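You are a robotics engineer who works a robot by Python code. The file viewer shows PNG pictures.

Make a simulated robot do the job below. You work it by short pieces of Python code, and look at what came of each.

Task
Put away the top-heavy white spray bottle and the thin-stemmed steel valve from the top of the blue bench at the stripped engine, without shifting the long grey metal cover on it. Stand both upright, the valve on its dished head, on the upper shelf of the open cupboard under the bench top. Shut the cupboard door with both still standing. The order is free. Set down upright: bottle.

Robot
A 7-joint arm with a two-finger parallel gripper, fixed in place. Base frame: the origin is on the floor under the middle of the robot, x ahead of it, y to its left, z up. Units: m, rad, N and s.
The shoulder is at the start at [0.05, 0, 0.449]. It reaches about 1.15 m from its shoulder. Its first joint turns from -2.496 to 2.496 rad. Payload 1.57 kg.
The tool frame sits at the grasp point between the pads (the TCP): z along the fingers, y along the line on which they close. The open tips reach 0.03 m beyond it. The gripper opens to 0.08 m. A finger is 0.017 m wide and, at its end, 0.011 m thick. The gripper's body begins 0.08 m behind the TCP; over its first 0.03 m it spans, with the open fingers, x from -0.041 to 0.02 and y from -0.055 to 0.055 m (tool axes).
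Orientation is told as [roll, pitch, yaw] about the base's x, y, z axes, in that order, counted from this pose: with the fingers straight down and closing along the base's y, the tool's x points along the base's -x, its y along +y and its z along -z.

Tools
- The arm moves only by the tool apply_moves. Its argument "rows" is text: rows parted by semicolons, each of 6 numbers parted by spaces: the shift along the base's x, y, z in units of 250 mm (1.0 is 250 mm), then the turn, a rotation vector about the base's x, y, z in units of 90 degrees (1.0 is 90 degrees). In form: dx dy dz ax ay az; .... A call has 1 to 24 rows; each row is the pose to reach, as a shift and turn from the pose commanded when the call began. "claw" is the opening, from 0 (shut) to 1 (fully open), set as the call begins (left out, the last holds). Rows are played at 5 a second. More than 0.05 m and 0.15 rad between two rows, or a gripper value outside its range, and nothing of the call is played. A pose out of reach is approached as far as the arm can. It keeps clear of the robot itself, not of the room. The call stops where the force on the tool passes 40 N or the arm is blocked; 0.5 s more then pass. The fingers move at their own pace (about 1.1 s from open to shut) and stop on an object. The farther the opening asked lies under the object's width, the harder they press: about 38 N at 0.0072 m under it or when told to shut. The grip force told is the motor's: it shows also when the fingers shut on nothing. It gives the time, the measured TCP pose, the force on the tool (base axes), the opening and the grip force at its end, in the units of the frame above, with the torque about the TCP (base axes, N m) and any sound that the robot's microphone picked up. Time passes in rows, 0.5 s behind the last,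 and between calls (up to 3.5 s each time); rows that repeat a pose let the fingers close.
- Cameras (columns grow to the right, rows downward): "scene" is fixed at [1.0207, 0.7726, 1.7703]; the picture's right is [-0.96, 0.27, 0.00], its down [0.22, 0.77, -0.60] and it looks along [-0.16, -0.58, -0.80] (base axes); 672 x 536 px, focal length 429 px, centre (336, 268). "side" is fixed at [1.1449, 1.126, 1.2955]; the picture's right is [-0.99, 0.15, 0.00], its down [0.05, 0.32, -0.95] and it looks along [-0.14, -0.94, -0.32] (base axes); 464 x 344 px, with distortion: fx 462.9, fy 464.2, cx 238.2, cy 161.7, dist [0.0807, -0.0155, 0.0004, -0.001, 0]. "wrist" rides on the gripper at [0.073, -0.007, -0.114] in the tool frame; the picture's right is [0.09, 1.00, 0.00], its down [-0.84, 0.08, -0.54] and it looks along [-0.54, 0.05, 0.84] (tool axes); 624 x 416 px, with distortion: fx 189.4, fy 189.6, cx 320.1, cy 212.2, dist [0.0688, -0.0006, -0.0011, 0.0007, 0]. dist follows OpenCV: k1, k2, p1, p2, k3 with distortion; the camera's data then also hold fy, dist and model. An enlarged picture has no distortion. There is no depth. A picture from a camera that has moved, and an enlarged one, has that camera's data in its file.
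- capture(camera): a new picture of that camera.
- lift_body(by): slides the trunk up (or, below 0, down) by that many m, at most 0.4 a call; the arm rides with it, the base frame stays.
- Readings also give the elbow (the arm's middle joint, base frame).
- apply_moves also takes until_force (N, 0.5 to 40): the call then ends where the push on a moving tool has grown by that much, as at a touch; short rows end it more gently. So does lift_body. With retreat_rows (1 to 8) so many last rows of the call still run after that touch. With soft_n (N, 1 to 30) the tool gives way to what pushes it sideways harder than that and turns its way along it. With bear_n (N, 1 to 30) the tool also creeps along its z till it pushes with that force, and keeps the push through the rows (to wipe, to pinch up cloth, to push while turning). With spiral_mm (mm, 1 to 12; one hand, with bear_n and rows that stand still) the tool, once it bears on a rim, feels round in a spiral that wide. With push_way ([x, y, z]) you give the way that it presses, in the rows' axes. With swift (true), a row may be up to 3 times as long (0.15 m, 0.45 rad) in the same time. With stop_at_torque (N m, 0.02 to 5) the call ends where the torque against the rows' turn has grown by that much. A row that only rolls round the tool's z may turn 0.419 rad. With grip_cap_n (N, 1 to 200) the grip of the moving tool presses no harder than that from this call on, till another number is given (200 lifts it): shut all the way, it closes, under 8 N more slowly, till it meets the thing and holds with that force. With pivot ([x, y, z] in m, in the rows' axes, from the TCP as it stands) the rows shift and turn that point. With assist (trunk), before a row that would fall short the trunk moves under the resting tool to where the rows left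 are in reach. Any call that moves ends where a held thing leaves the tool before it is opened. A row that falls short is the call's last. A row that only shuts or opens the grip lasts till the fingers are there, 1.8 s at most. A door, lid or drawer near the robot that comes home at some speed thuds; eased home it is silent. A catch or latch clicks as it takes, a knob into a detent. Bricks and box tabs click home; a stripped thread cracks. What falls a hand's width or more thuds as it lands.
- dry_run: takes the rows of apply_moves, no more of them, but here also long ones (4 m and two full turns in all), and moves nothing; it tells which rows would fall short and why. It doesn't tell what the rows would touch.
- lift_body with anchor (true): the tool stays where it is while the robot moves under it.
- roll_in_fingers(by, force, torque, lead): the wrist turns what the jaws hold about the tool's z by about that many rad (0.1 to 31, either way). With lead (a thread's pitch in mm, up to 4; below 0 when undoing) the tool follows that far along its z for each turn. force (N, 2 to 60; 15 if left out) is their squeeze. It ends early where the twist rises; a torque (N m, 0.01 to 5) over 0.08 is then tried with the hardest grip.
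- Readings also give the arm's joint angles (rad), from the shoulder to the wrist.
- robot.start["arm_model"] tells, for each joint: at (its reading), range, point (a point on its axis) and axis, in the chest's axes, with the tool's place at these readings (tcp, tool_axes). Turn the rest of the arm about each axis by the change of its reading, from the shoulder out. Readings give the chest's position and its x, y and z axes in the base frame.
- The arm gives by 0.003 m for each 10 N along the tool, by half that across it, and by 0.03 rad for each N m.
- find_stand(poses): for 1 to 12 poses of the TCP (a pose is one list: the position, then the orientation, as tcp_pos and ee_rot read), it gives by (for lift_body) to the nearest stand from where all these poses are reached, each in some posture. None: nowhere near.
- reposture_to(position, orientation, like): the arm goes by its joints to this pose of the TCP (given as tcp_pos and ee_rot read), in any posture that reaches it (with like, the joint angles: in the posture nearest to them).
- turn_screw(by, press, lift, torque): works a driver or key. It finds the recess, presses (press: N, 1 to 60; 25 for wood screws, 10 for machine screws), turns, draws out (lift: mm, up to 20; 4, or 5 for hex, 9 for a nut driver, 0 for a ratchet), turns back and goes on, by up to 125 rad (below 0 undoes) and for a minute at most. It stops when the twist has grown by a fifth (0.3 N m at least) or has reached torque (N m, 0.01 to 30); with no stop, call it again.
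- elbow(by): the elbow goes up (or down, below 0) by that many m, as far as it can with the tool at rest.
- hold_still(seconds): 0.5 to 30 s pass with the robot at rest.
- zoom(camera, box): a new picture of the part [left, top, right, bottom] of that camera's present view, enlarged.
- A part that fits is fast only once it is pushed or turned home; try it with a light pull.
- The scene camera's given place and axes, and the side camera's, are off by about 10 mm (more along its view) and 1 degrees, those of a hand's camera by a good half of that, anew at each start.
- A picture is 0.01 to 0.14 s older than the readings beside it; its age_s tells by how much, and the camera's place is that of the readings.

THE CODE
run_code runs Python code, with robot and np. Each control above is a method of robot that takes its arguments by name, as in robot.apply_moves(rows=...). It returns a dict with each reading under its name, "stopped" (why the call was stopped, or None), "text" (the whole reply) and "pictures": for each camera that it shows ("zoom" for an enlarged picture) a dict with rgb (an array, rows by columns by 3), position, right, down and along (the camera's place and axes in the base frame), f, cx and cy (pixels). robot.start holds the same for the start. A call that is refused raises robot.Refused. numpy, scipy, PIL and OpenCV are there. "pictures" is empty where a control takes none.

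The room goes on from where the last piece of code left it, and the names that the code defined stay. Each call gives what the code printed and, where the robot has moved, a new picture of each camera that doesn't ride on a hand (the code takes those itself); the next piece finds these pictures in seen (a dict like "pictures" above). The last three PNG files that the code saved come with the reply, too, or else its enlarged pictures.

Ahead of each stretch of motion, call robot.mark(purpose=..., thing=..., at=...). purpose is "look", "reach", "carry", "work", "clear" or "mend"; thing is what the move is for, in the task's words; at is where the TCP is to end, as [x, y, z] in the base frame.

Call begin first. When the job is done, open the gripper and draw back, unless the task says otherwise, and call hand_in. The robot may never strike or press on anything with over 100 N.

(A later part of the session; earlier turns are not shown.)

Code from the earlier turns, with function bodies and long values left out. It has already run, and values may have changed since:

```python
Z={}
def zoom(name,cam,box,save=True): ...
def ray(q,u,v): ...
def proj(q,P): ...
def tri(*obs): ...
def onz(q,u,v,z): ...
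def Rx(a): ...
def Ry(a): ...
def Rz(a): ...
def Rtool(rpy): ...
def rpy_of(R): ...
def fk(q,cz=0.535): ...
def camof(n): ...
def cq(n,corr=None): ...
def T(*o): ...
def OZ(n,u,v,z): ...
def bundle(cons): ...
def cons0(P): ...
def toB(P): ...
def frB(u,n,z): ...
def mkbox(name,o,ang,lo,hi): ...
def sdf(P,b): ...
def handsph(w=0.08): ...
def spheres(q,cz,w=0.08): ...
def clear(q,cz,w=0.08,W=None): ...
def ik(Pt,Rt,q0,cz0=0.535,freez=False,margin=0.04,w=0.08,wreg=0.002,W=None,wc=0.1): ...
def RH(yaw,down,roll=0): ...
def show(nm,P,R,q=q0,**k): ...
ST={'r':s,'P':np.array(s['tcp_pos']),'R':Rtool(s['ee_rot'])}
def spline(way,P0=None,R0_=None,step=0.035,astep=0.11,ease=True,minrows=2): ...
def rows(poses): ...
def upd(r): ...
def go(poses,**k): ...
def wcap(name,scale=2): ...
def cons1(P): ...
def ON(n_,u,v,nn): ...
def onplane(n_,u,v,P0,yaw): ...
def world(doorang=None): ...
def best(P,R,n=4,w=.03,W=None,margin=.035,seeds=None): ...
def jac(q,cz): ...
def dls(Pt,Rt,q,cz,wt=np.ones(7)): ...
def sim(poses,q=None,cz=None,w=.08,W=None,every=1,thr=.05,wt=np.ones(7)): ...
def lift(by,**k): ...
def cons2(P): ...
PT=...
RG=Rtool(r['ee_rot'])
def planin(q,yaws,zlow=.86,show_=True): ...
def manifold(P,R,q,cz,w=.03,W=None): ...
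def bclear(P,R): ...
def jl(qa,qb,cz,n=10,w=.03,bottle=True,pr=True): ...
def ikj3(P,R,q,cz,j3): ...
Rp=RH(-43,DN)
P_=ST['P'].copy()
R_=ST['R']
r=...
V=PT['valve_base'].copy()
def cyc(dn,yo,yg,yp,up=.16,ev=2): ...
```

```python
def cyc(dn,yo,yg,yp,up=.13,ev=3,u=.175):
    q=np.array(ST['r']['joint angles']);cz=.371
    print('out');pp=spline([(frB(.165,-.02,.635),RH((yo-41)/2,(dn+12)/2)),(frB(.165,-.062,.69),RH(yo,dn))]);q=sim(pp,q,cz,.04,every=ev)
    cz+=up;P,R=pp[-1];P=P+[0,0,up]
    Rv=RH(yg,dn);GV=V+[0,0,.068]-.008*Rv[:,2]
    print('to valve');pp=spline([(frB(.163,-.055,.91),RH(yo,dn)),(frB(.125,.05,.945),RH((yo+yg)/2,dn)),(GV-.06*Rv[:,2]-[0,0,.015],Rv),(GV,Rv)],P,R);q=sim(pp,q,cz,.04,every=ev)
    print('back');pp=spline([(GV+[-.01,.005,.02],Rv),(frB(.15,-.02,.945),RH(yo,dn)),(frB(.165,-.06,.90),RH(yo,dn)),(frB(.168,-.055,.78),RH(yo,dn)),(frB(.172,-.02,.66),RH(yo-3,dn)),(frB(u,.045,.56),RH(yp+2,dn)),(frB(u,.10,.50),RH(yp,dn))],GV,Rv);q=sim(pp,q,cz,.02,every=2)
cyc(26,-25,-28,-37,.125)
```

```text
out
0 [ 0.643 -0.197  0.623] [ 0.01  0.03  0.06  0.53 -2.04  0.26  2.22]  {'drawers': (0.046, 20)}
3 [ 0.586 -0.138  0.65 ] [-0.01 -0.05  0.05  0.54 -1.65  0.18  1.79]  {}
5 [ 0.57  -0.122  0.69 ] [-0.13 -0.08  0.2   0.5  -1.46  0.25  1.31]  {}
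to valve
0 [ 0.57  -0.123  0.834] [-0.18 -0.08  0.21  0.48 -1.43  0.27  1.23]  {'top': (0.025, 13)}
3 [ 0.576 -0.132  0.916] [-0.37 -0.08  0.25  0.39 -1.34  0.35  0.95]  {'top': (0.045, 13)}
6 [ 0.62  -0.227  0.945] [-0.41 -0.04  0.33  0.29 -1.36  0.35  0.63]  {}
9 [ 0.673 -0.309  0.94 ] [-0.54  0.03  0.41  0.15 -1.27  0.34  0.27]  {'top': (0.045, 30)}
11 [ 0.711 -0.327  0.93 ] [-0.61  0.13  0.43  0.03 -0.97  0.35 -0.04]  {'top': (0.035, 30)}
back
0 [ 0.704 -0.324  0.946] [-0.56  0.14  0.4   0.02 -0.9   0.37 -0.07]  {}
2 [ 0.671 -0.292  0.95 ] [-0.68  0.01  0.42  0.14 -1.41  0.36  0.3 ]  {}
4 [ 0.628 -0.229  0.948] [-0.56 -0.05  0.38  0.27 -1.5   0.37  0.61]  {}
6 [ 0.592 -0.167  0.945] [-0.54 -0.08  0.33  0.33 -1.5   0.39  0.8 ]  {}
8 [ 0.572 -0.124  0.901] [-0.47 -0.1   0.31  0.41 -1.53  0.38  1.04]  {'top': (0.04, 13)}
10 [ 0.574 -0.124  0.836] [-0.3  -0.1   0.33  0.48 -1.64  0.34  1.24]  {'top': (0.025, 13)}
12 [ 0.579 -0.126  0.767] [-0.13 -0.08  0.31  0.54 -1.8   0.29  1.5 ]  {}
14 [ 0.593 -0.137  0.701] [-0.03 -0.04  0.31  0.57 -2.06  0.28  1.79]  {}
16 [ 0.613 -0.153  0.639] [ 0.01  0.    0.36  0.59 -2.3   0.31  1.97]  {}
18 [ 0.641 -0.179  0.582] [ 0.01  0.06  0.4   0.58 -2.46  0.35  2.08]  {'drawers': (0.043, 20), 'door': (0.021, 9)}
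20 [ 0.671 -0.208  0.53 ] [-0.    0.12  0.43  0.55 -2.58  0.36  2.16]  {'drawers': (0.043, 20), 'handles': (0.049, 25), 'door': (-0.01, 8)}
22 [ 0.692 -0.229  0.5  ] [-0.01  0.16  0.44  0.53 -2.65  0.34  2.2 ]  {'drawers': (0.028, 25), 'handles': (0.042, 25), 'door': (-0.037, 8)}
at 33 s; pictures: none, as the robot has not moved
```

```python
def quiet(poses,q,cz,w=.02,W=None):
    m=(1,None);j2=1;em=0
    for i,(P,R) in enumerate(poses):
        q,e,er=dls(P,R,q,cz);c=clear(q,cz,w,W[i] if W else None);em=max(em,e);j2=min(j2,q[1])
        for k in('door','engine','crank'):
            if c[k][0]<m[0]: m=(c[k][0],k,c[k][1],i)
    return q,m,round(j2,3),round(em,4)
dn=26;u=.172
for cz in(.52,):
  for j3 in(-.15,-.05,.05):
    for yg,yo,yp in((-27,-16,-33),(-27,-22,-35)):
        Rv=RH(yg,dn);GV=V+[0,0,.068]-.008*Rv[:,2]
        qg,e=ikj3(GV,Rv,np.array([.4,.12,j3,.22,-.1,.22,.1]),cz,j3)
        pp=spline([(GV+[-.01,.005,.02],Rv),(frB(.15,-.02,.945),RH(yo,dn)),(frB(.165,-.06,.90),RH(yo,dn)),(frB(.168,-.055,.78),RH(yo,dn)),(frB(.172,-.02,.66),RH(yo-6,dn)),(frB(u,.045,.56),RH(yp+2,dn)),(frB(u,.10,.50),RH(yp,dn))],GV,Rv)
        q,m,j2,em=quiet(pp,qg,cz);print(cz,yg,yo,yp,qg.round(2),'->',q.round(2),m,j2,em)
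print('outward options')
for yo in(-12,-16,-20):
  for z0 in(.66,.70):
    q=np.array(ST['r']['joint angles'])
    pp=spline([(frB(.165,-.01,.63),RH(-27,20)),(frB(.165,-.06,z0),RH(yo,dn))]);q,m,j2,em=quiet(pp,q,.371);q1=q
    Rv=RH(-27,dn);GV=V+[0,0,.068]-.008*Rv[:,2]
    pp=spline([(frB(.163,-.055,.91),RH(yo,dn)),(frB(.125,.05,.945),RH(yo-6,dn)),(GV-.06*Rv[:,2]-[0,0,.015],Rv),(GV,Rv)],pp[-1][0]+[0,0,.15],pp[-1][1]);q,m,j2,em=quiet(pp,q,.521)
    print(yo,z0,q1.round(2),q.round(2),m,j2,em)
```

```text
0.52 -27 -16 -33 [ 0.73  0.13 -0.15  0.21  0.36  0.25 -0.08] -> [ 0.19  0.19  0.06  0.55  0.48 -0.27 -0.3 ] (0.045, 'door', 9, 22) -0.075 0.0
0.52 -27 -22 -35 [ 0.73  0.13 -0.15  0.21  0.36  0.25 -0.08] -> [ 0.22  0.19 -0.08  0.54  0.57 -0.24 -0.1 ] (0.052, 'engine', 10, 17) -0.076 0.0
0.52 -27 -16 -33 [ 0.54  0.13 -0.05  0.22  0.11  0.24 -0.01] -> [ 0.26  0.19 -0.14  0.55  0.49 -0.23  0.03] (0.049, 'engine', 8, 19) -0.074 0.0
0.52 -27 -22 -35 [ 0.54  0.13 -0.05  0.22  0.11  0.24 -0.01] -> [ 0.29  0.19 -0.27  0.54  0.55 -0.19  0.23] (0.014, 'engine', 8, 20) -0.073 0.0
0.52 -27 -16 -33 [ 0.36  0.13  0.05  0.22 -0.15  0.24  0.06] -> [ 0.32  0.19 -0.31  0.54  0.44 -0.19  0.37] (0.011, 'engine', 8, 20) -0.073 0.0
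0.52 -27 -22 -35 [ 0.36  0.13  0.05  0.22 -0.15  0.24  0.06] -> [ 0.36  0.18 -0.43  0.53  0.47 -0.16  0.56] (-0.012, 'engine', 8, 20) -0.071 0.0
outward options
-12 0.66 [ 0.34 -0.08 -0.12  0.53 -1.89 -0.09  2.04] [ 1.1   0.11 -0.33  0.18 -2.33 -0.28  3.  ] (0.098, 'door', 30, 0) -0.089 0.0012
-12 0.7 [ 0.49 -0.09 -0.25  0.49 -1.82 -0.19  2.16] [ 1.1   0.11 -0.33  0.18 -2.33 -0.28  3.  ] (0.109, 'engine', 11, 0) -0.092 0.0012
-16 0.66 [ 0.34 -0.08 -0.22  0.53 -1.78 -0.11  2.12] [ 1.1   0.11 -0.33  0.18 -2.33 -0.28  3.  ] (0.093, 'engine', 11, 1) -0.099 0.0012
-16 0.7 [ 0.5  -0.09 -0.32  0.49 -1.77 -0.2   2.27] [ 1.1   0.11 -0.33  0.18 -2.33 -0.28  3.  ] (0.092, 'engine', 11, 0) -0.101 0.0012
-20 0.66 [ 0.36 -0.09 -0.34  0.52 -1.7  -0.14  2.25] [ 1.1   0.11 -0.33  0.18 -2.33 -0.28  3.  ] (0.076, 'engine', 11, 1) -0.11 0.0012
-20 0.7 [ 0.51 -0.1  -0.39  0.48 -1.74 -0.21  2.39] [ 1.1   0.11 -0.33  0.18 -2.33 -0.28  3.  ] (0.076, 'engine', 11, 0) -0.111 0.0012
at 33 s; pictures: none, as the robot has not moved
```

```python
dn=26;Rv=RH(-27,dn);GV=V+[0,0,.068]-.008*Rv[:,2];PV=GV-.085*Rv[:,2]
q=np.array(ST['r']['joint angles'])
pout=spline([(frB(.165,-.02,.635),RH(-35,18)),(frB(.165,-.065,.69),RH(-27,24)),(frB(.165,-.065,.80),RH(-26,26))]);q=sim(pout,q,.371,.04)
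print([min(clear(q,cz,.04).items(),key=lambda a:a[1][0]) for cz in np.linspace(.371,.526,6)])
qb,e=ikj3(PV,Rv,np.array([.6,.06,-.11,.28,.2,.2,.0]),.526,-.11);print(qb.round(2),e,PV)
jl(q,qb,.526,w=.04,bottle=False)
qg=sim(spline([(GV,Rv)],PV,Rv),qb,.526,.04)
for yo,yp in((-16,-33),(-19,-34),(-22,-35)):
    pp=spline([(GV+[-.01,.005,.02],Rv),(frB(.15,-.02,.945),RH(yo,dn)),(frB(.165,-.06,.90),RH(yo,dn)),(frB(.168,-.055,.78),RH(yo,dn)),(frB(.172,-.02,.66),RH(yo-6,dn)),(frB(u,.045,.56),RH(yp+2,dn)),(frB(u,.10,.50),RH(yp,dn))],GV,Rv)
    print(yo,quiet(pp,qg,.526))
```

```text
0 [ 0.643 -0.197  0.623] [ 0.    0.03  0.06  0.53 -2.03  0.27  2.22]  {'drawers': (0.046, 20)}
1 [ 0.623 -0.175  0.626] [-0.02  0.    0.05  0.54 -1.96  0.25  2.16]  {'drawers': (0.046, 20), 'engine': (0.046, 11)}
2 [ 0.601 -0.153  0.634] [-0.04 -0.03  0.05  0.55 -1.85  0.23  2.05]  {'engine': (0.043, 11)}
3 [ 0.581 -0.133  0.655] [-0.05 -0.06  0.06  0.54 -1.66  0.21  1.79]  {}
4 [ 0.568 -0.12   0.687] [-0.12 -0.08  0.16  0.52 -1.51  0.24  1.45]  {}
5 [ 0.568 -0.12   0.718] [-0.21 -0.08  0.2   0.48 -1.45  0.28  1.27]  {}
6 [ 0.568 -0.12   0.753] [-0.3  -0.09  0.23  0.44 -1.4   0.32  1.13]  {}
7 [ 0.568 -0.12   0.782] [-0.38 -0.08  0.23  0.41 -1.36  0.35  1.03]  {}
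8 [ 0.568 -0.12   0.8  ] [-0.42 -0.08  0.23  0.39 -1.34  0.37  0.97]  {'top': (0.044, 13)}
[('top', (0.044, 13)), ('top', (0.029, 13)), ('top', (0.029, 13)), ('top', (0.037, 13)), ('top', (0.059, 13)), ('engine', (0.083, 12))]
[ 0.66  0.06 -0.11  0.27  0.34  0.25 -0.12] 5.162872370199431e-15 [ 0.64263307 -0.29267637  0.96736933]
0.0 [ 0.165 -0.065  0.955] tilt 24 {} {}
0.1 [ 0.148 -0.054  0.949] tilt 27 {} {}
0.2 [ 0.135 -0.044  0.946] tilt 29 {} {}
0.3 [ 0.125 -0.032  0.945] tilt 30 {} {}
0.4 [ 0.119 -0.02   0.946] tilt 31 {} {}
0.5 [ 0.115 -0.004  0.949] tilt 31 {} {}
0.6 [0.113 0.013 0.953] tilt 31 {} {}
0.7 [0.11  0.034 0.957] tilt 30 {} {}
0.8 [0.107 0.057 0.961] tilt 28 {} {}
0.9 [0.102 0.082 0.965] tilt 26 {} {}
1.0 [0.095 0.109 0.967] tilt 24 {} {}
0 [ 0.655 -0.299  0.961] [ 0.67  0.07 -0.11  0.27  0.34  0.25 -0.12]  {}
1 [ 0.677 -0.31   0.949] [ 0.68  0.09 -0.12  0.25  0.34  0.24 -0.1 ]  {}
2 [ 0.698 -0.321  0.937] [ 0.69  0.11 -0.13  0.24  0.33  0.24 -0.09]  {'top': (0.042, 30)}
3 [ 0.711 -0.327  0.93 ] [ 0.7   0.13 -0.13  0.22  0.33  0.24 -0.08]  {'top': (0.035, 30)}
-16 (array([ 0.19468586,  0.19059746,  0.03755884,  0.54874575,  0.47524354,
       -0.26568001, -0.25043815]), (0.05, 'door', 9, 22), np.float64(-0.075), np.float64(0.0))
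-19 (array([ 0.20943052,  0.19263914, -0.03267018,  0.54630276,  0.52186187,
       -0.25177603, -0.15195533]), (0.065, 'engine', 10, 17), np.float64(-0.076), np.float64(0.0))
-22 (array([ 0.226439  ,  0.19427019, -0.1033536 ,  0.54320621,  0.56674718,
       -0.23579154, -0.05530103]), (0.048, 'engine', 9, 18), np.float64(-0.076), np.float64(0.0))
at 33 s; pictures: none, as the robot has not moved
```

```python
robot.mark(purpose='reach',thing='steel valve',at=GV.tolist())
pout=spline([(frB(.165,-.02,.635),RH(-35,18)),(frB(.165,-.062,.69),RH(-27,24)),(frB(.165,-.062,.80),RH(-26,26))])
r=go(pout,claw=0.45)
wcap('w11')
q=np.array(r['joint angles'])
m=[min(clear(q,cz,.04).items(),key=lambda a:a[1][0]) for cz in np.linspace(.371,.526,6)];print(m)
if not r['stopped'] and min(x[1][0] for x in m)>.015:
    r=lift(.155)
    q=np.array(r['joint angles']);jl(q,qb,r['chest position'][2],w=.04,bottle=False)
```

```text
time_s: 36.2
tcp_pos: [0.5724, -0.125, 0.7999]
ee_rot: [0.007, -1.12, -0.462]
force: [0.0, 0.0, -0.1]
ft_torque: [-0.02, 0.03, -0.03]
width: 0.0363
grasp_force: 0.0
joint angles: [-0.394, -0.077, 0.232, 0.389, -1.335, 0.358, 0.97]
elbow: [0.1345, -0.0876, 0.877]
joints allow a turn about the tool's z of: [2.793, -4.014]
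trunk travel left (down, up): [-0.007, 0.203]
chest position: [0.0007, 0.001, 0.3711]
chest axes: [[1.0, 0.0, -0.0004], [0.0, 1.0, -0.0004], [0.0004, 0.0004, 1.0]]
stopped None cmd [ 0.5702 -0.1224  0.8   ] [-0.    -1.117 -0.454]
{'top': (0.041, 13), 'rail': (0.052, 13), 'engine': (0.067, 12)}
[('top', (0.041, 13)), ('top', (0.023, 13)), ('top', (0.022, 13)), ('top', (0.03, 13)), ('top', (0.053, 13)), ('top', (0.081, 13))]
time_s: 38.7
tcp_pos: [0.5722, -0.125, 0.954]
ee_rot: [0.007, -1.12, -0.462]
force: [0.7, 0.0, 0.6]
ft_torque: [0.0, -0.03, -0.01]
width: 0.0363
grasp_force: 0.0
joint angles: [-0.398, -0.079, 0.234, 0.389, -1.34, 0.36, 0.972]
elbow: [0.1377, -0.0886, 1.0311]
trunk travel left (down, up): [-0.162, 0.048]
chest position: [-0.0008, 0.0003, 0.5268]
chest axes: [[1.0, 0.0, -0.0004], [0.0, 1.0, -0.0004], [0.0004, 0.0004, 1.0]]
stopped None cmd [ 0.5702 -0.1224  0.9557]
0.0 [ 0.163 -0.059  0.956] tilt 24 {} {}
0.1 [ 0.145 -0.048  0.95 ] tilt 26 {} {}
0.2 [ 0.132 -0.038  0.947] tilt 29 {} {}
0.3 [ 0.122 -0.027  0.947] tilt 30 {} {}
0.4 [ 0.116 -0.015  0.948] tilt 31 {} {}
0.5 [ 0.112 -0.     0.951] tilt 31 {} {}
0.6 [0.11  0.017 0.955] tilt 30 {} {}
0.7 [0.107 0.037 0.959] tilt 29 {} {}
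0.8 [0.105 0.059 0.963] tilt 28 {} {}
0.9 [0.101 0.083 0.966] tilt 26 {} {}
1.0 [0.095 0.109 0.968] tilt 24 {} {}
at 39 s; pictures: scene, side, w11.png
```

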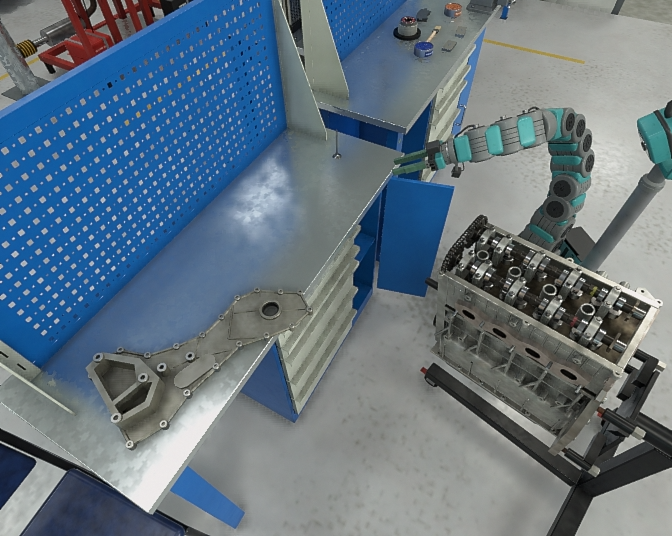

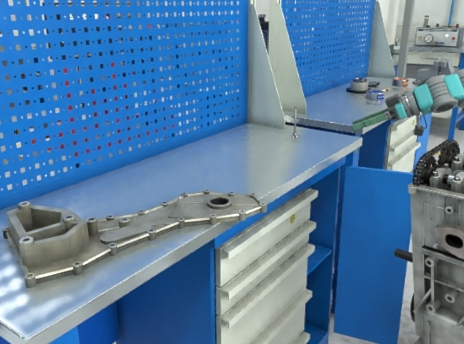

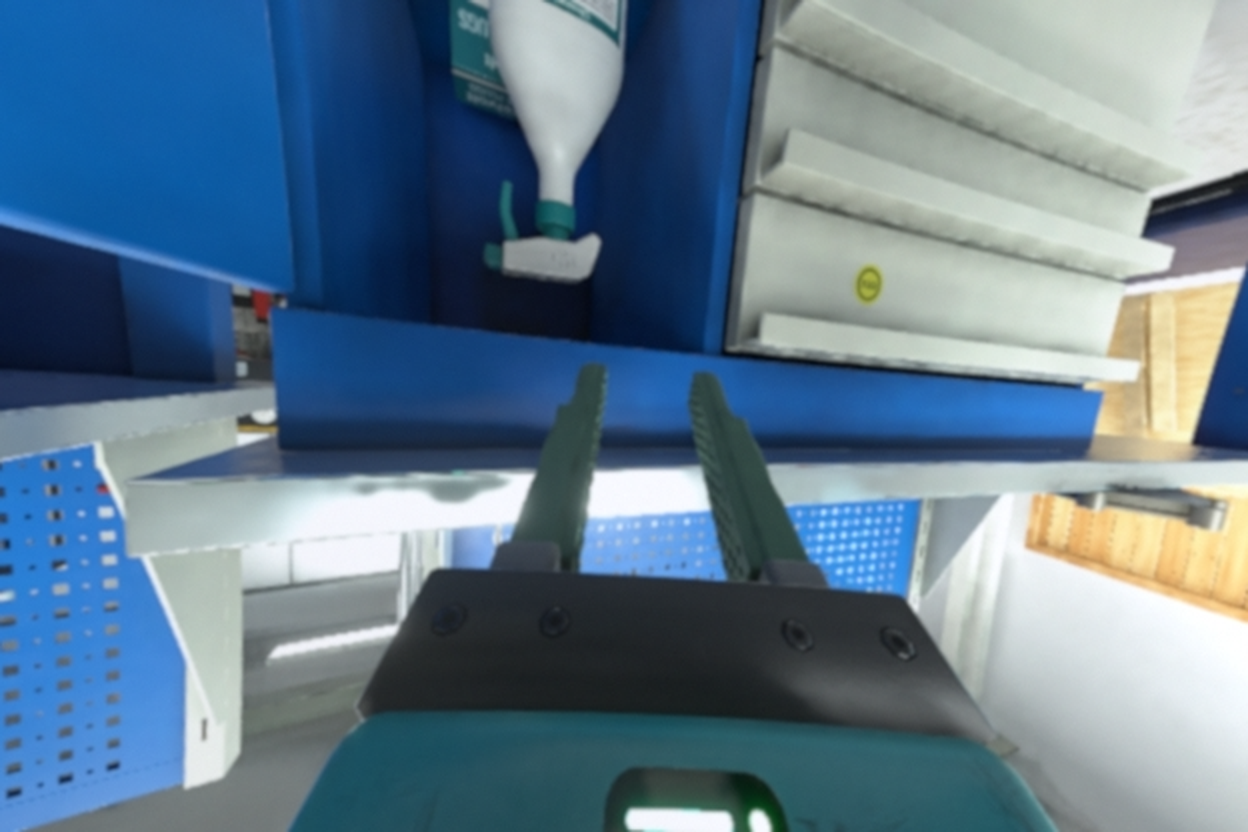

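```python
wcap('w12');c=proj(cq('w12'),V+[0,0,.05]);zoom('w12a','wrist',[int(c[0]-75),int(c[1]-50),int(c[0]+75),int(c[1]+50)])
robot.mark(purpose='reach',thing='steel valve',at=GV.tolist())
r=robot.reposture_to(position=PV.tolist(),orientation=rpy_of(Rv).tolist(),like=qb.tolist());upd(r)
ST['P'],ST['R']=PV.copy(),Rv
print(r['stopped'])
Z['w13']=robot.capture(camera='wrist')['pictures']['wrist']
zoom('w13a','wrist',[215,60,445,215]);zoom('c13','scene',[315,105,405,177])
for n in('w12a','w13a','c13'): print(n,proj(cq(n),PT['valve_top']),proj(cq(n),PT['valve_base']))
```

```text
w12a (414, 624, 3) 797.9 588.6 389.5
time_s: 42.8
tcp_pos: [0.6425, -0.2929, 0.9683]
ee_rot: [0.004, -1.116, -0.474]
force: [0.3, 0.2, -0.5]
ft_torque: [0.01, -0.03, -0.01]
width: 0.0363
grasp_force: 0.1
joint angles: [0.646, 0.059, -0.099, 0.272, 0.307, 0.251, -0.106]
elbow: [0.2355, -0.0669, 1.0326]
trunk travel left (down, up): [-0.162, 0.048]
chest position: [-0.0004, 0.0002, 0.5263]
chest axes: [[1.0, 0.0, -0.0011], [0.0, 1.0, -0.0002], [0.0011, 0.0002, 1.0]]
None
w13a (414, 624, 3) 526.3 286.6 405.4
c13 (536, 672, 3) 3195.5 157.3 1213.4
w12a [302.00102312 323.61961098] [309.64201603  90.05704845]
w13a [285.28242147 364.36061773] [304.78179608 117.03900113]
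c13 [160.60419048 191.44158325] [164.33726794 384.72222323]
at 43 s; pictures: scene, side, w12a.png, w13a.png, c13.png
```

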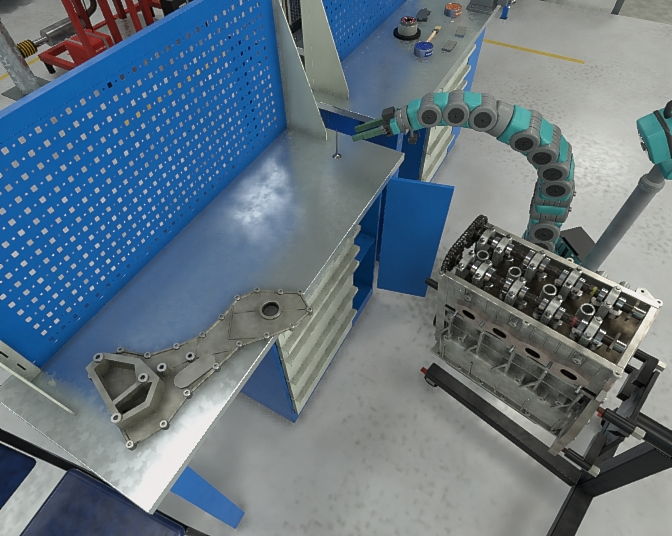

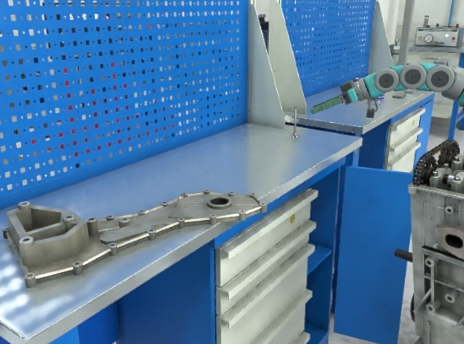

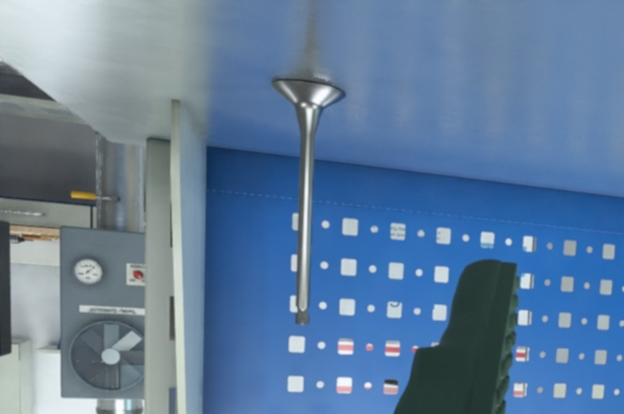

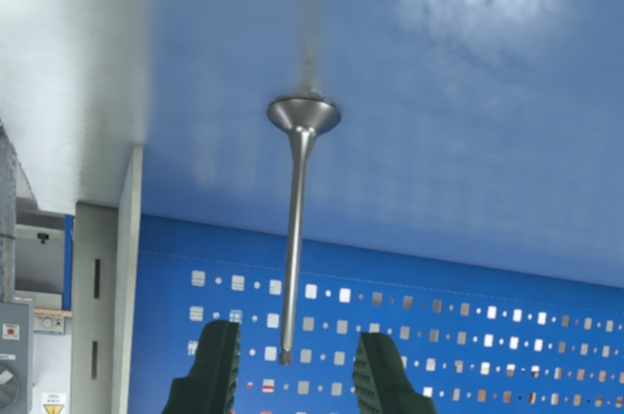

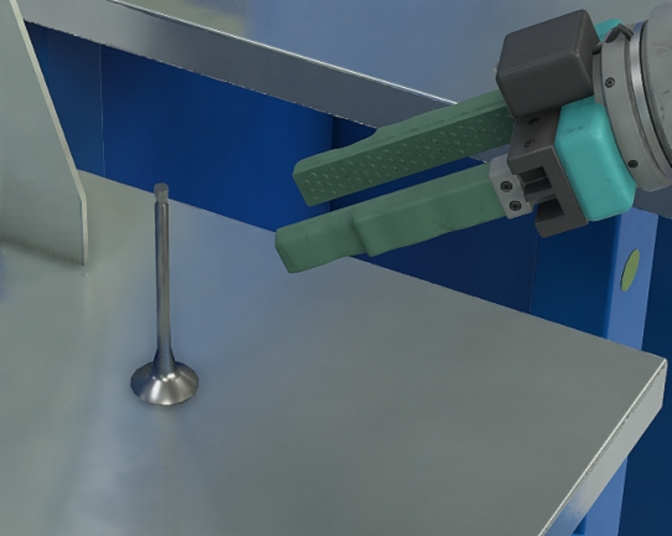

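```python
P3=np.array(r['tcp_pos']);R3=Rtool(r['ee_rot'])
pm=proj(cq('w13a'),P3+R3@[.0085,0,.028]);off=(300.5-pm[0])/526*.16;print(pm,off)
GV=V+[0,0,.068]-.006*Rv[:,2]-np.clip(off,-.002,.002)*.7*Rv[:,1]
robot.mark(purpose='reach',thing='steel valve',at=GV.tolist())
r=go(spline([(GV,Rv)],step=.024))
zoom('w14a','wrist',[250,110,400,260]);zoom('c14','scene',[315,105,405,177])
```

```text
[294.32796493 338.4629772 ] 0.0018774251154308722
time_s: 44.5
tcp_pos: [0.7108, -0.3295, 0.9289]
ee_rot: [0.003, -1.114, -0.478]
force: [0.4, 0.1, -0.8]
ft_torque: [0.03, -0.01, 0.0]
width: 0.0363
grasp_force: 0.1
joint angles: [0.667, 0.129, -0.115, 0.225, 0.284, 0.243, -0.066]
elbow: [0.299, -0.1118, 1.0051]
joints allow a turn about the tool's z of: [3.142, -3.142]
trunk travel left (down, up): [-0.162, 0.048]
chest position: [0.0002, 0.0, 0.5264]
chest axes: [[1.0, 0.0, -0.0015], [0.0, 1.0, 0.0001], [0.0015, -0.0001, 1.0]]
stopped None cmd [ 0.7117 -0.3293  0.9292] [-0.    -1.117 -0.471]
{'top': (0.035, 30), 'rail': (0.063, 30), 'wallR': (0.068, 30), 'panel': (0.051, 13)}
w14a (414, 624, 3) 531.3 298.8 280.4
c14 (536, 672, 3) 3195.5 157.3 1213.4
at 44 s; pictures: scene, side, w14a.png, c14.png
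```

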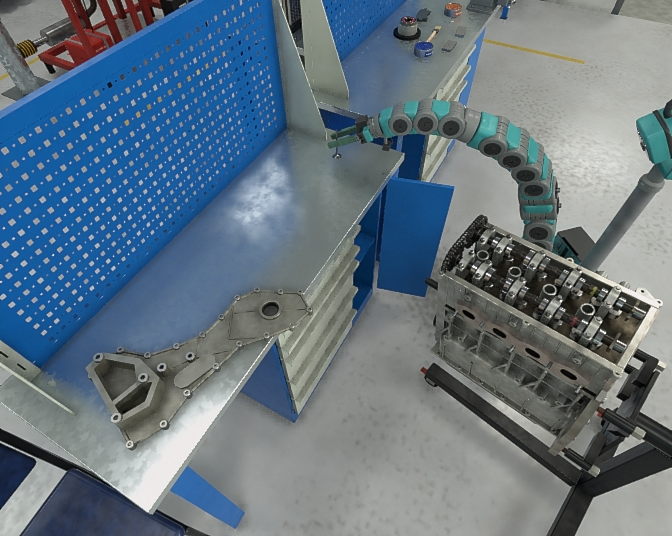

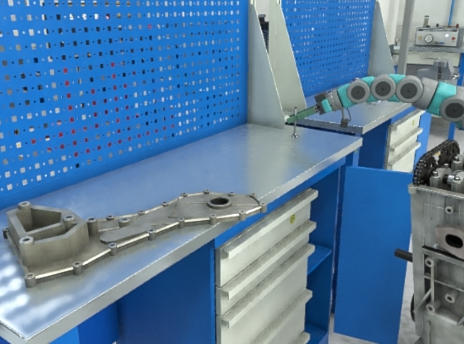

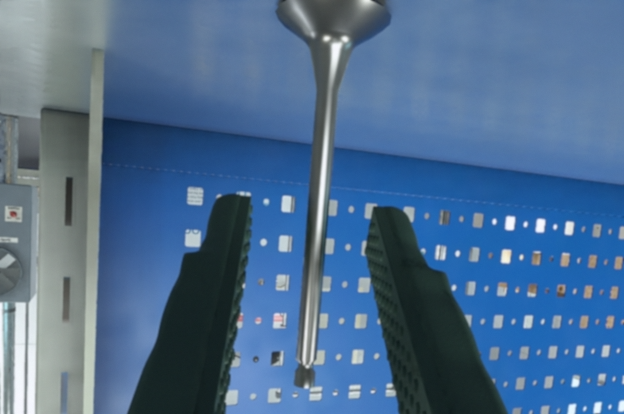

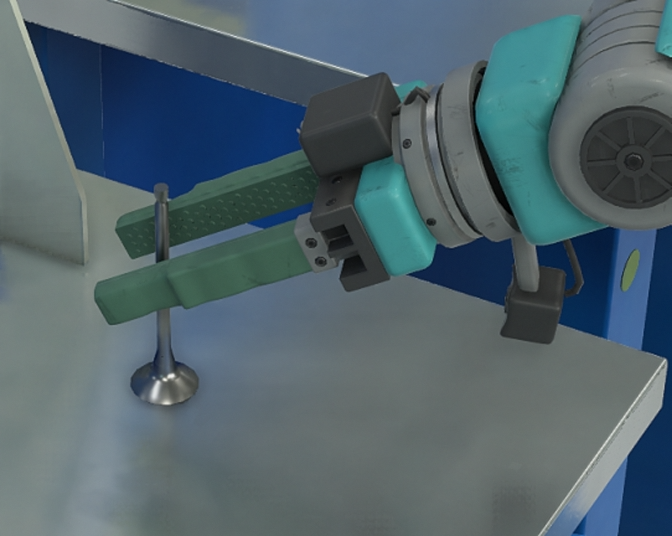

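```python
GV=GV+.0012*Rv[:,1]
r=go([(GV,Rv)]*6,claw=0,grip_cap_n=20)
zoom('w15a','wrist',[250,80,400,260]);zoom('c15','scene',[315,105,405,177])
```

```text
time_s: 46.1
tcp_pos: [0.7117, -0.3289, 0.9276]
ee_rot: [0.001, -1.116, -0.475]
force: [0.2, -0.1, -0.5]
mean force: [0.23, 0.0, 0.2]
ft_torque: [-0.02, 0.01, 0.01]
width: 0.0048
grasp_force: 17.8
joint angles: [0.667, 0.129, -0.117, 0.225, 0.284, 0.241, -0.065]
elbow: [0.2986, -0.1077, 1.0039]
joints allow a turn about the tool's z of: [3.142, -3.142]
trunk travel left (down, up): [-0.162, 0.048]
chest position: [0.0002, 0.0, 0.5264]
chest axes: [[1.0, 0.0, -0.0016], [0.0, 1.0, 0.0002], [0.0016, -0.0002, 1.0]]
stopped None cmd [ 0.7123 -0.3283  0.9292] [-0.    -1.117 -0.471]
{'top': (0.036, 30), 'rail': (0.064, 30), 'wallR': (0.068, 30), 'panel': (0.064, 13)}
w15a (414, 624, 3) 446.9 300.9 301.6
c15 (536, 672, 3) 3195.5 157.3 1213.4
at 46 s; pictures: scene, side, w15a.png, c15.png
```

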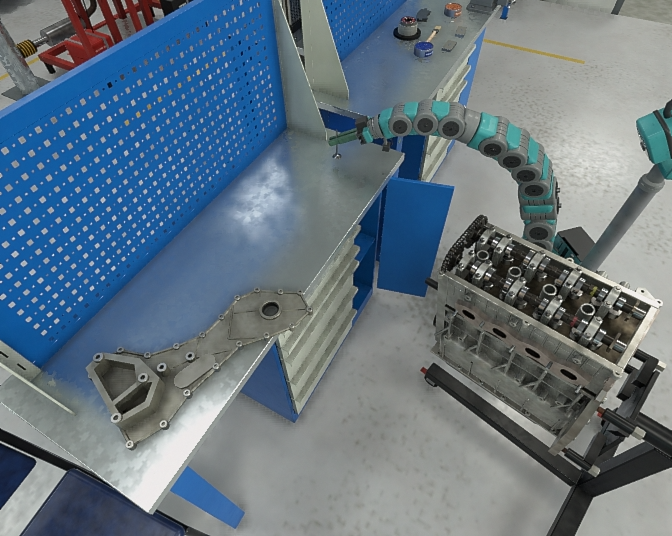

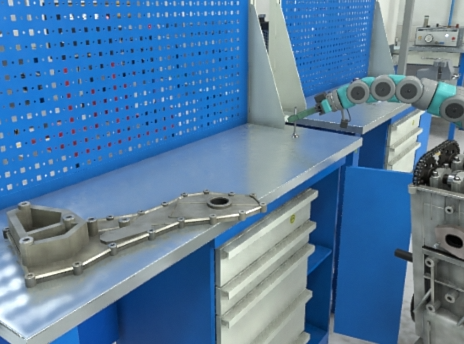

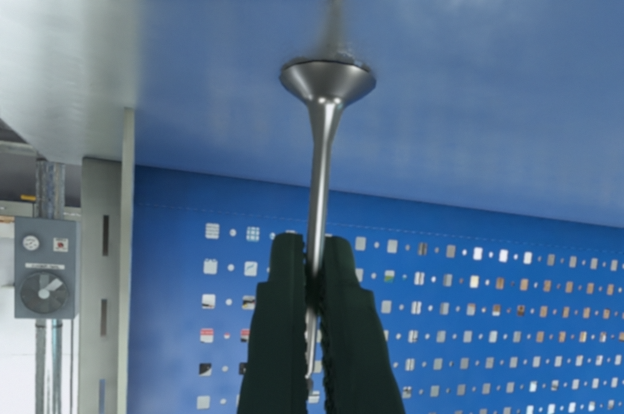

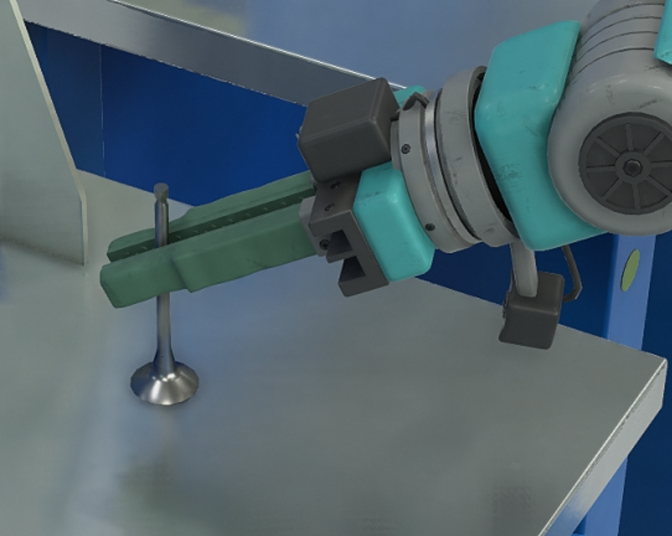

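```python
PGV=np.array(r['tcp_pos']);RGV=Rtool(r['ee_rot']);yo=-19;yp=-34;u=.172
p1=spline([(GV+[-.001,0,.012],Rv)],step=.008,ease=False)
p1+=spline([(GV+[-.022,.02,.022],Rv),(frB(.15,-.015,.948),RH(yo,dn)),(frB(.165,-.062,.90),RH(yo,dn)),(frB(.168,-.058,.79),RH(yo,dn)),(frB(.17,-.035,.70),RH(yo-4,dn))],*p1[-1],step=.033)
print(len(p1));q=sim(p1,w=.006)
manifold(*p1[-1],q,.526,.006)
print(robot.dry_run(rows=rows(p1))['text'])
```

```text
18
0 [ 0.712 -0.328  0.935] [ 0.67  0.13 -0.12  0.22  0.28  0.25 -0.06]  {'top': (0.04, 30)}
1 [ 0.711 -0.328  0.941] [ 0.68  0.13 -0.12  0.21  0.28  0.26 -0.05]  {'top': (0.046, 30)}
2 [ 0.701 -0.319  0.947] [ 0.67  0.12 -0.12  0.22  0.28  0.26 -0.06]  {}
3 [ 0.684 -0.301  0.951] [ 0.65  0.1  -0.12  0.25  0.3   0.25 -0.06]  {}
4 [ 0.663 -0.275  0.951] [ 0.61  0.06 -0.11  0.28  0.32  0.23 -0.09]  {}
5 [ 0.643 -0.246  0.951] [ 0.56  0.03 -0.1   0.31  0.33  0.22 -0.13]  {}
6 [ 0.624 -0.217  0.95 ] [ 0.51  0.01 -0.09  0.34  0.34  0.21 -0.17]  {}
7 [ 0.607 -0.19   0.949] [ 0.47 -0.02 -0.09  0.36  0.35  0.21 -0.19]  {}
8 [ 0.592 -0.165  0.948] [ 0.44 -0.04 -0.1   0.38  0.37  0.2  -0.18]  {}
9 [ 0.578 -0.138  0.931] [ 0.39 -0.06 -0.13  0.41  0.39  0.19 -0.15]  {}
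10 [ 0.57  -0.122  0.901] [ 0.33 -0.08 -0.15  0.45  0.42  0.15 -0.15]  {'top': (0.043, 13)}
11 [ 0.571 -0.122  0.872] [ 0.29 -0.08 -0.14  0.48  0.42  0.12 -0.16]  {'top': (0.031, 13)}
12 [ 0.572 -0.123  0.838] [ 0.25 -0.07 -0.13  0.51  0.42  0.08 -0.17]  {'top': (0.029, 13)}
13 [ 0.574 -0.123  0.804] [ 0.21 -0.07 -0.12  0.54  0.42  0.03 -0.18]  {'top': (0.041, 13)}
14 [ 0.577 -0.124  0.771] [ 0.18 -0.06 -0.11  0.56  0.42 -0.01 -0.18]  {}
15 [ 0.583 -0.129  0.739] [ 0.16 -0.05 -0.1   0.58  0.43 -0.05 -0.17]  {}
16 [ 0.589 -0.135  0.714] [ 0.15 -0.03 -0.11  0.59  0.45 -0.08 -0.15]  {}
17 [ 0.593 -0.138  0.7  ] [ 0.14 -0.02 -0.11  0.6   0.46 -0.09 -0.14]  {}
-10 [ 0.22 -0.03 -0.58  0.59 -0.84 -0.2   1.87] [0.238 0.133 0.873] {}
-9 [ 0.21 -0.03 -0.48  0.59 -0.79 -0.15  1.66] [0.232 0.116 0.901] {}
-8 [ 0.2  -0.02 -0.4   0.59 -0.7  -0.12  1.45] [0.227 0.099 0.92 ] {}
-7 [ 0.19 -0.02 -0.35  0.59 -0.58 -0.11  1.24] [0.224 0.085 0.932] {}
-6 [ 0.18 -0.02 -0.3   0.59 -0.44 -0.09  1.04] [0.221 0.074 0.94 ] {}
-5 [ 0.17 -0.02 -0.27  0.59 -0.29 -0.09  0.84] [0.219 0.064 0.946] {}
-4 [ 0.16 -0.02 -0.23  0.59 -0.14 -0.08  0.64] [0.217 0.055 0.951] {}
-3 [ 0.16 -0.02 -0.2   0.59  0.01 -0.08  0.45] [0.215 0.046 0.954] {}
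-2 [ 0.15 -0.02 -0.17  0.59  0.16 -0.08  0.25] [0.213 0.037 0.958] {}
-1 [ 0.15 -0.02 -0.14  0.6   0.32 -0.08  0.05] [0.211 0.027 0.961] {}
1 [ 0.13 -0.02 -0.07  0.6   0.6  -0.1  -0.35] [0.206 0.003 0.966] {}
2 [ 0.12 -0.02 -0.01  0.6   0.73 -0.12 -0.55] [ 0.204 -0.014  0.968] {}
3 [ 0.11 -0.02  0.06  0.6   0.84 -0.15 -0.76] [ 0.2   -0.038  0.967] {}
4 [ 0.09 -0.02  0.16  0.6   0.9  -0.19 -0.97] [ 0.196 -0.069  0.961] {}
5 [ 0.07 -0.03  0.28  0.6   0.91 -0.24 -1.18] [ 0.191 -0.106  0.946] {}
6 [ 0.06 -0.03  0.42  0.6   0.86 -0.3  -1.36] [ 0.189 -0.143  0.919] {}
7 [ 0.05 -0.04  0.56  0.6   0.78 -0.35 -1.54] [ 0.188 -0.172  0.882] {}
every row is in reach
at 46 s; pictures: scene, side
```

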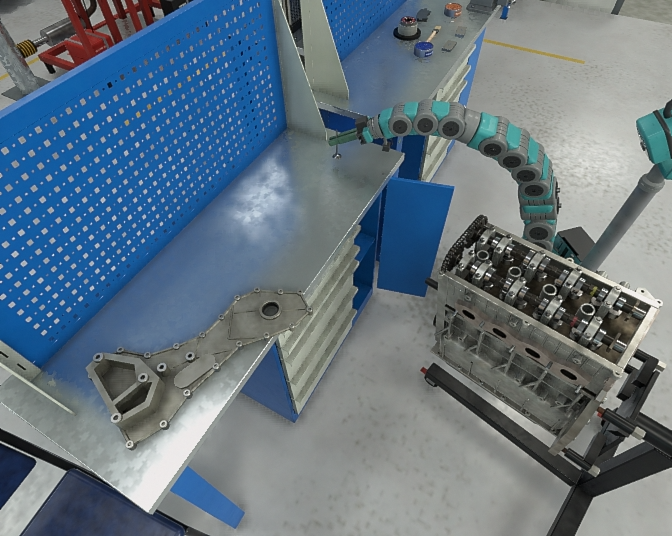

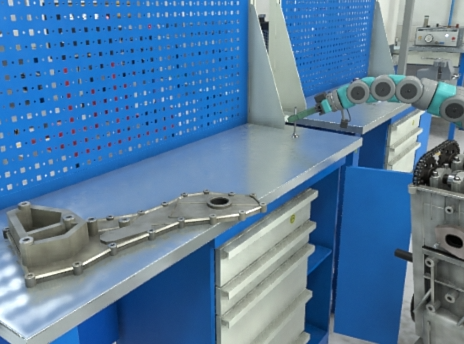

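```python
PLV=frB(u,.10,.499)
robot.mark(purpose='carry',thing='steel valve',at=PLV.tolist())
r=go(p1)
p2=spline([(frB(u,.0,.625),RH(yo-9,dn)),(frB(u,.05,.555),RH(yp+1,dn)),(frB(u,.10,.512),RH(yp,dn))],step=.03);q=sim(p2+[(PLV,RH(yp,dn))],w=.03)
wcap('w16');zoom('w16a','wrist',[250,80,400,260])
```

```text
time_s: 51.6
tcp_pos: [0.5941, -0.137, 0.7012]
ee_rot: [-0.008, -1.118, -0.389]
force: [-0.1, -0.1, 0.6]
ft_torque: [0.02, 0.01, -0.02]
width: 0.0047
grasp_force: 19.3
joint angles: [0.154, -0.021, -0.188, 0.595, 0.096, -0.08, 0.337]
elbow: [0.2139, 0.041, 0.9554]
joints allow a turn about the tool's z of: [4.538, -4.887]
trunk travel left (down, up): [-0.162, 0.048]
chest position: [-0.0006, 0.0011, 0.5272]
chest axes: [[1.0, 0.0, -0.0008], [0.0, 1.0, -0.0009], [0.0008, 0.0009, 1.0]]
stopped None cmd [ 0.5929 -0.1379  0.7   ] [ 0.    -1.117 -0.401]
{'rail': (0.075, 13), 'drawers': (0.078, 20), 'handles': (0.079, 20), 'engine': (0.072, 11), 'door': (0.074, 12)}
0 [ 0.596 -0.141  0.688] [ 0.15 -0.01 -0.2   0.6   0.12 -0.09  0.35]  {}
1 [ 0.603 -0.146  0.668] [ 0.14  0.01 -0.22  0.6   0.16 -0.11  0.38]  {}
2 [ 0.612 -0.154  0.643] [ 0.14  0.03 -0.25  0.6   0.21 -0.13  0.41]  {}
3 [ 0.622 -0.163  0.619] [ 0.15  0.05 -0.27  0.6   0.26 -0.14  0.44]  {'drawers': (0.046, 20), 'engine': (0.042, 9)}
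4 [ 0.632 -0.174  0.596] [ 0.16  0.08 -0.3   0.6   0.32 -0.15  0.46]  {'drawers': (0.041, 20), 'engine': (0.026, 9)}
5 [ 0.644 -0.185  0.573] [ 0.19  0.11 -0.32  0.59  0.38 -0.16  0.48]  {'drawers': (0.04, 20), 'engine': (0.012, 8)}
6 [ 0.656 -0.198  0.552] [ 0.22  0.13 -0.34  0.57  0.41 -0.16  0.49]  {'drawers': (0.041, 20), 'engine': (-0.001, 8)}
7 [ 0.671 -0.212  0.533] [ 0.27  0.15 -0.36  0.56  0.43 -0.17  0.49]  {'drawers': (0.041, 20), 'engine': (-0.005, 8)}
8 [ 0.683 -0.224  0.519] [ 0.32  0.17 -0.37  0.54  0.44 -0.17  0.48]  {'drawers': (0.04, 25), 'engine': (-0.001, 8)}
9 [ 0.69  -0.231  0.512] [ 0.35  0.18 -0.37  0.53  0.45 -0.17  0.48]  {'drawers': (0.035, 25), 'handles': (0.049, 25), 'engine': (0.005, 8)}
10 [ 0.69  -0.231  0.499] [ 0.34  0.19 -0.38  0.54  0.46 -0.18  0.48]  {'drawers': (0.035, 25), 'handles': (0.049, 25), 'engine': (0.005, 8)}
w16a (414, 624, 3) 446.9 300.9 301.6
at 52 s; pictures: scene, side, w16.png, w16a.png
```

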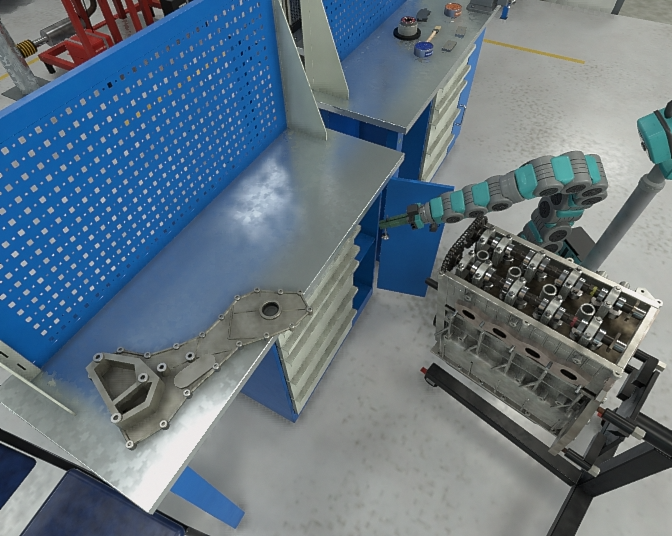

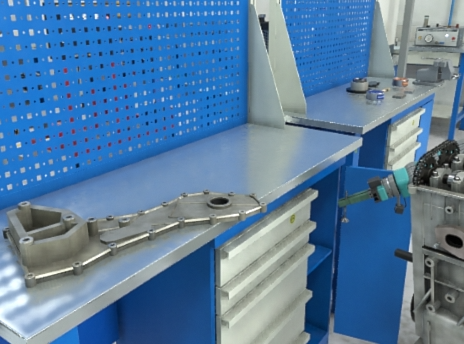

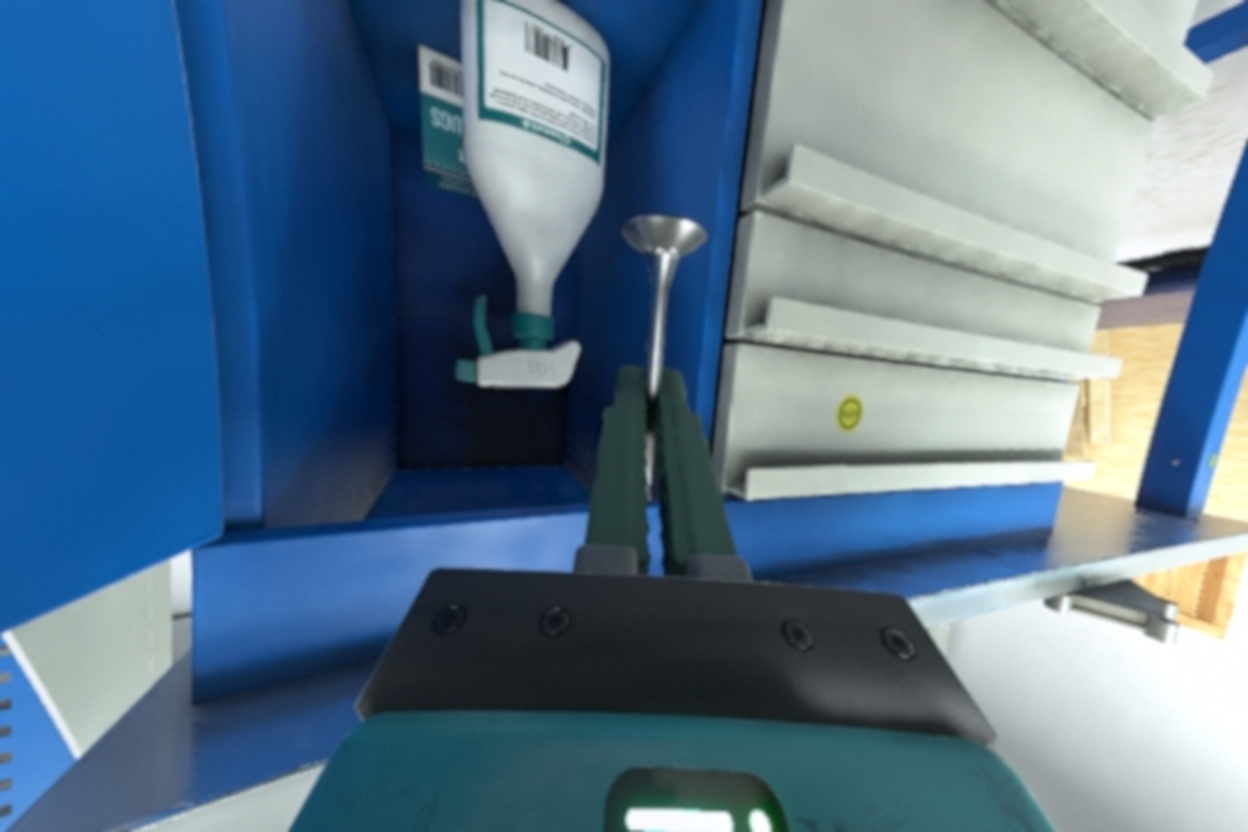

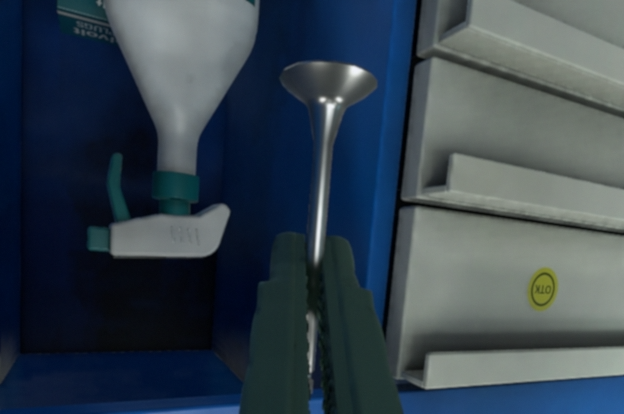

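```python
qn=np.array(r['joint angles'])
for uu in(.165,.18):
  for y1,y2 in((-18,-20),(-18,-24),(-20,-26),(-23,-28)):
    p2=spline([(frB(uu,.0,.625),RH(y1,dn)),(frB(uu,.05,.555),RH((y1+y2)/2,dn)),(frB(uu,.098,.512),RH(y2,dn))],step=.03)+[(frB(uu,.098,.499),RH(y2,dn))]
    q,m,j2,em=quiet(p2,qn,.527,.03);print(uu,y1,y2,q.round(2),m,em,{a:b for a,b in clear(q,.527,.03).items() if b[0]<.05})
for j3 in(-.05,0):
    qb,e=ikj3(frB(u,.03,.58),RH(-30,dn),qn,.527,j3);print(qb.round(2));RG_=RG;RG=RGV;jl(qn,qb,.527,n=5,w=.006,bottle=False);RG=RG_
    print(quiet(spline([(frB(u,.1,.499),RH(-33,dn))],frB(u,.03,.58),RH(-30,dn)),qb,.527))
```

```text
0.165 -18 -20 [ 0.39  0.18 -0.12  0.56 -0.02 -0.26  0.24] (0.013, 'door', 11, 9) 0.0 {'wallR': (0.036, 19), 'drawers': (0.045, 20), 'door': (0.013, 11)}
0.165 -18 -24 [ 0.36  0.18 -0.16  0.56  0.12 -0.25  0.26] (0.028, 'door', 11, 4) 0.0 {'wallR': (0.041, 19), 'drawers': (0.046, 20), 'door': (0.03, 11)}
0.165 -20 -26 [ 0.35  0.18 -0.2   0.56  0.19 -0.24  0.3 ] (0.037, 'door', 11, 4) 0.0 {'wallR': (0.044, 19), 'drawers': (0.046, 20), 'door': (0.037, 12)}
0.165 -23 -28 [ 0.34  0.19 -0.24  0.56  0.25 -0.23  0.35] (0.044, 'door', 12, 9) 0.0 {'wallR': (0.047, 19), 'drawers': (0.047, 20), 'door': (0.044, 12)}
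0.18 -18 -20 [ 0.37  0.19 -0.14  0.56  0.02 -0.26  0.26] (0.027, 'door', 11, 9) 0.0 {'drawers': (0.03, 20), 'handles': (0.048, 20), 'door': (0.028, 11)}
0.18 -18 -24 [ 0.34  0.19 -0.18  0.55  0.16 -0.24  0.29] (0.044, 'door', 11, 3) 0.0 {'drawers': (0.031, 20), 'handles': (0.049, 20), 'door': (0.045, 11)}
0.18 -20 -26 [ 0.33  0.19 -0.22  0.55  0.22 -0.23  0.32] (0.052, 'door', 12, 8) 0.0 {'drawers': (0.031, 20), 'handles': (0.049, 20)}
0.18 -23 -28 [ 0.33  0.19 -0.26  0.55  0.29 -0.22  0.37] (0.035, 'engine', 8, 7) 0.0 {'drawers': (0.032, 20), 'engine': (0.04, 7)}
[ 0.15  0.1  -0.05  0.6   0.54 -0.22 -0.17]
0.0 [ 0.17  -0.036  0.701] tilt 0 {} {}
0.2 [ 0.183 -0.024  0.68 ] tilt 1 {} {}
0.4 [ 0.19  -0.01   0.658] tilt 2 {} {}
0.6 [0.191 0.004 0.634] tilt 2 {'drawers': (0.037, 20)} {}
0.8 [0.185 0.017 0.608] tilt 2 {'drawers': (0.039, 20)} {}
1.0 [0.172 0.03  0.58 ] tilt 0 {} {}
(array([ 0.21287422,  0.19285134, -0.01521812,  0.54852512,  0.4804106 ,
       -0.25683192, -0.16081779]), (0.06, 'door', 9, 4), np.float64(0.108), np.float64(0.0))
[ 0.14  0.09 -0.    0.6   0.56 -0.23 -0.27]
0.0 [ 0.17  -0.036  0.701] tilt 0 {} {}
0.2 [ 0.186 -0.024  0.681] tilt 1 {} {}
0.4 [ 0.194 -0.011  0.66 ] tilt 2 {} {}
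0.6 [0.194 0.003 0.636] tilt 3 {'drawers': (0.034, 20)} {}
0.8 [0.187 0.017 0.61 ] tilt 2 {'drawers': (0.036, 20)} {}
1.0 [0.172 0.03  0.58 ] tilt 0 {} {}
(array([ 0.19245881,  0.19189094,  0.04408634,  0.54902354,  0.4713324 ,
       -0.2684459 , -0.2573248 ]), (0.049, 'door', 9, 4), np.float64(0.107), np.float64(0.0))
at 52 s; pictures: none, as the robot has not moved
```

```python
u=.175;Rq=RH(-26,dn);PLV=frB(u,.098,.499)
robot.mark(purpose='carry',thing='steel valve',at=PLV.tolist())
r=go(spline([(frB(u,.0,.625),RH(-20.5,dn)),(frB(u,.03,.58),RH(-22,dn))],step=.03))
p2=spline([(frB(u,.075,.53),RH(-25,dn)),(frB(u,.098,.509),Rq)],step=.024)
q,m,j2,em=quiet(p2+[(PLV,Rq)],np.array(r['joint angles']),.527,.03);print(q.round(2),m)
if not r['stopped'] and m[0]>.025: r=go(p2)
wcap('w17');zoom('w17a','wrist',[250,80,400,260]);zoom('s17','side',[285,190,385,290])
print('tilt',np.degrees(np.arccos((Rtool(r['ee_rot'])@RGV.T)[2,2])),toB(r['tcp_pos']))
```

```text
time_s: 53.6
tcp_pos: [0.6432, -0.1812, 0.5805]
ee_rot: [-0.008, -1.113, -0.373]
force: [0.2, -0.7, -0.5]
ft_torque: [0.02, 0.01, 0.0]
width: 0.0047
grasp_force: 18.9
joint angles: [0.255, 0.087, -0.162, 0.602, 0.079, -0.206, 0.307]
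elbow: [0.3176, -0.0114, 0.8894]
joints allow a turn about the tool's z of: [4.363, -4.363]
trunk travel left (down, up): [-0.162, 0.048]
chest position: [-0.0003, 0.0009, 0.5272]
chest axes: [[1.0, 0.0, -0.0014], [0.0, 1.0, -0.0006], [0.0014, 0.0006, 1.0]]
stopped None cmd [ 0.6426 -0.1801  0.58  ] [ 0.    -1.117 -0.384]
{'wallR': (0.078, 18), 'drawers': (0.049, 20), 'handles': (0.067, 20), 'engine': (0.073, 8), 'door': (0.047, 11)}
[ 0.34  0.19 -0.21  0.56  0.21 -0.24  0.31] (0.047, 'door', 12, 5)
time_s: 55.8
tcp_pos: [0.6906, -0.2269, 0.5088]
ee_rot: [-0.003, -1.118, -0.452]
force: [-0.3, 0.5, 0.5]
ft_torque: [0.0, -0.02, 0.01]
width: 0.0047
grasp_force: 18.7
joint angles: [0.335, 0.178, -0.204, 0.555, 0.201, -0.232, 0.305]
elbow: [0.3916, -0.0357, 0.8221]
joints allow a turn about the tool's z of: [4.189, -4.189]
trunk travel left (down, up): [-0.162, 0.048]
chest position: [0.0011, 0.0002, 0.5263]
chest axes: [[1.0, 0.0, -0.0019], [0.0, 1.0, -0.0004], [0.0019, 0.0004, 1.0]]
stopped None cmd [ 0.6909 -0.2279  0.509 ] [-0.    -1.117 -0.454]
{'wallR': (0.055, 19), 'drawers': (0.045, 25), 'handles': (0.057, 25), 'shelf': (0.068, 13), 'engine': (0.063, 7), 'door': (0.048, 12)}
w17a (414, 624, 3) 446.9 300.9 301.6
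s17 (348, 464, 3) 1624.8 -105.5 -98.2
tilt 0.15239843858916022 [0.17554176 0.09706579 0.5088    ]
at 56 s; pictures: scene, side, w17.png, w17a.png, s17.png
```

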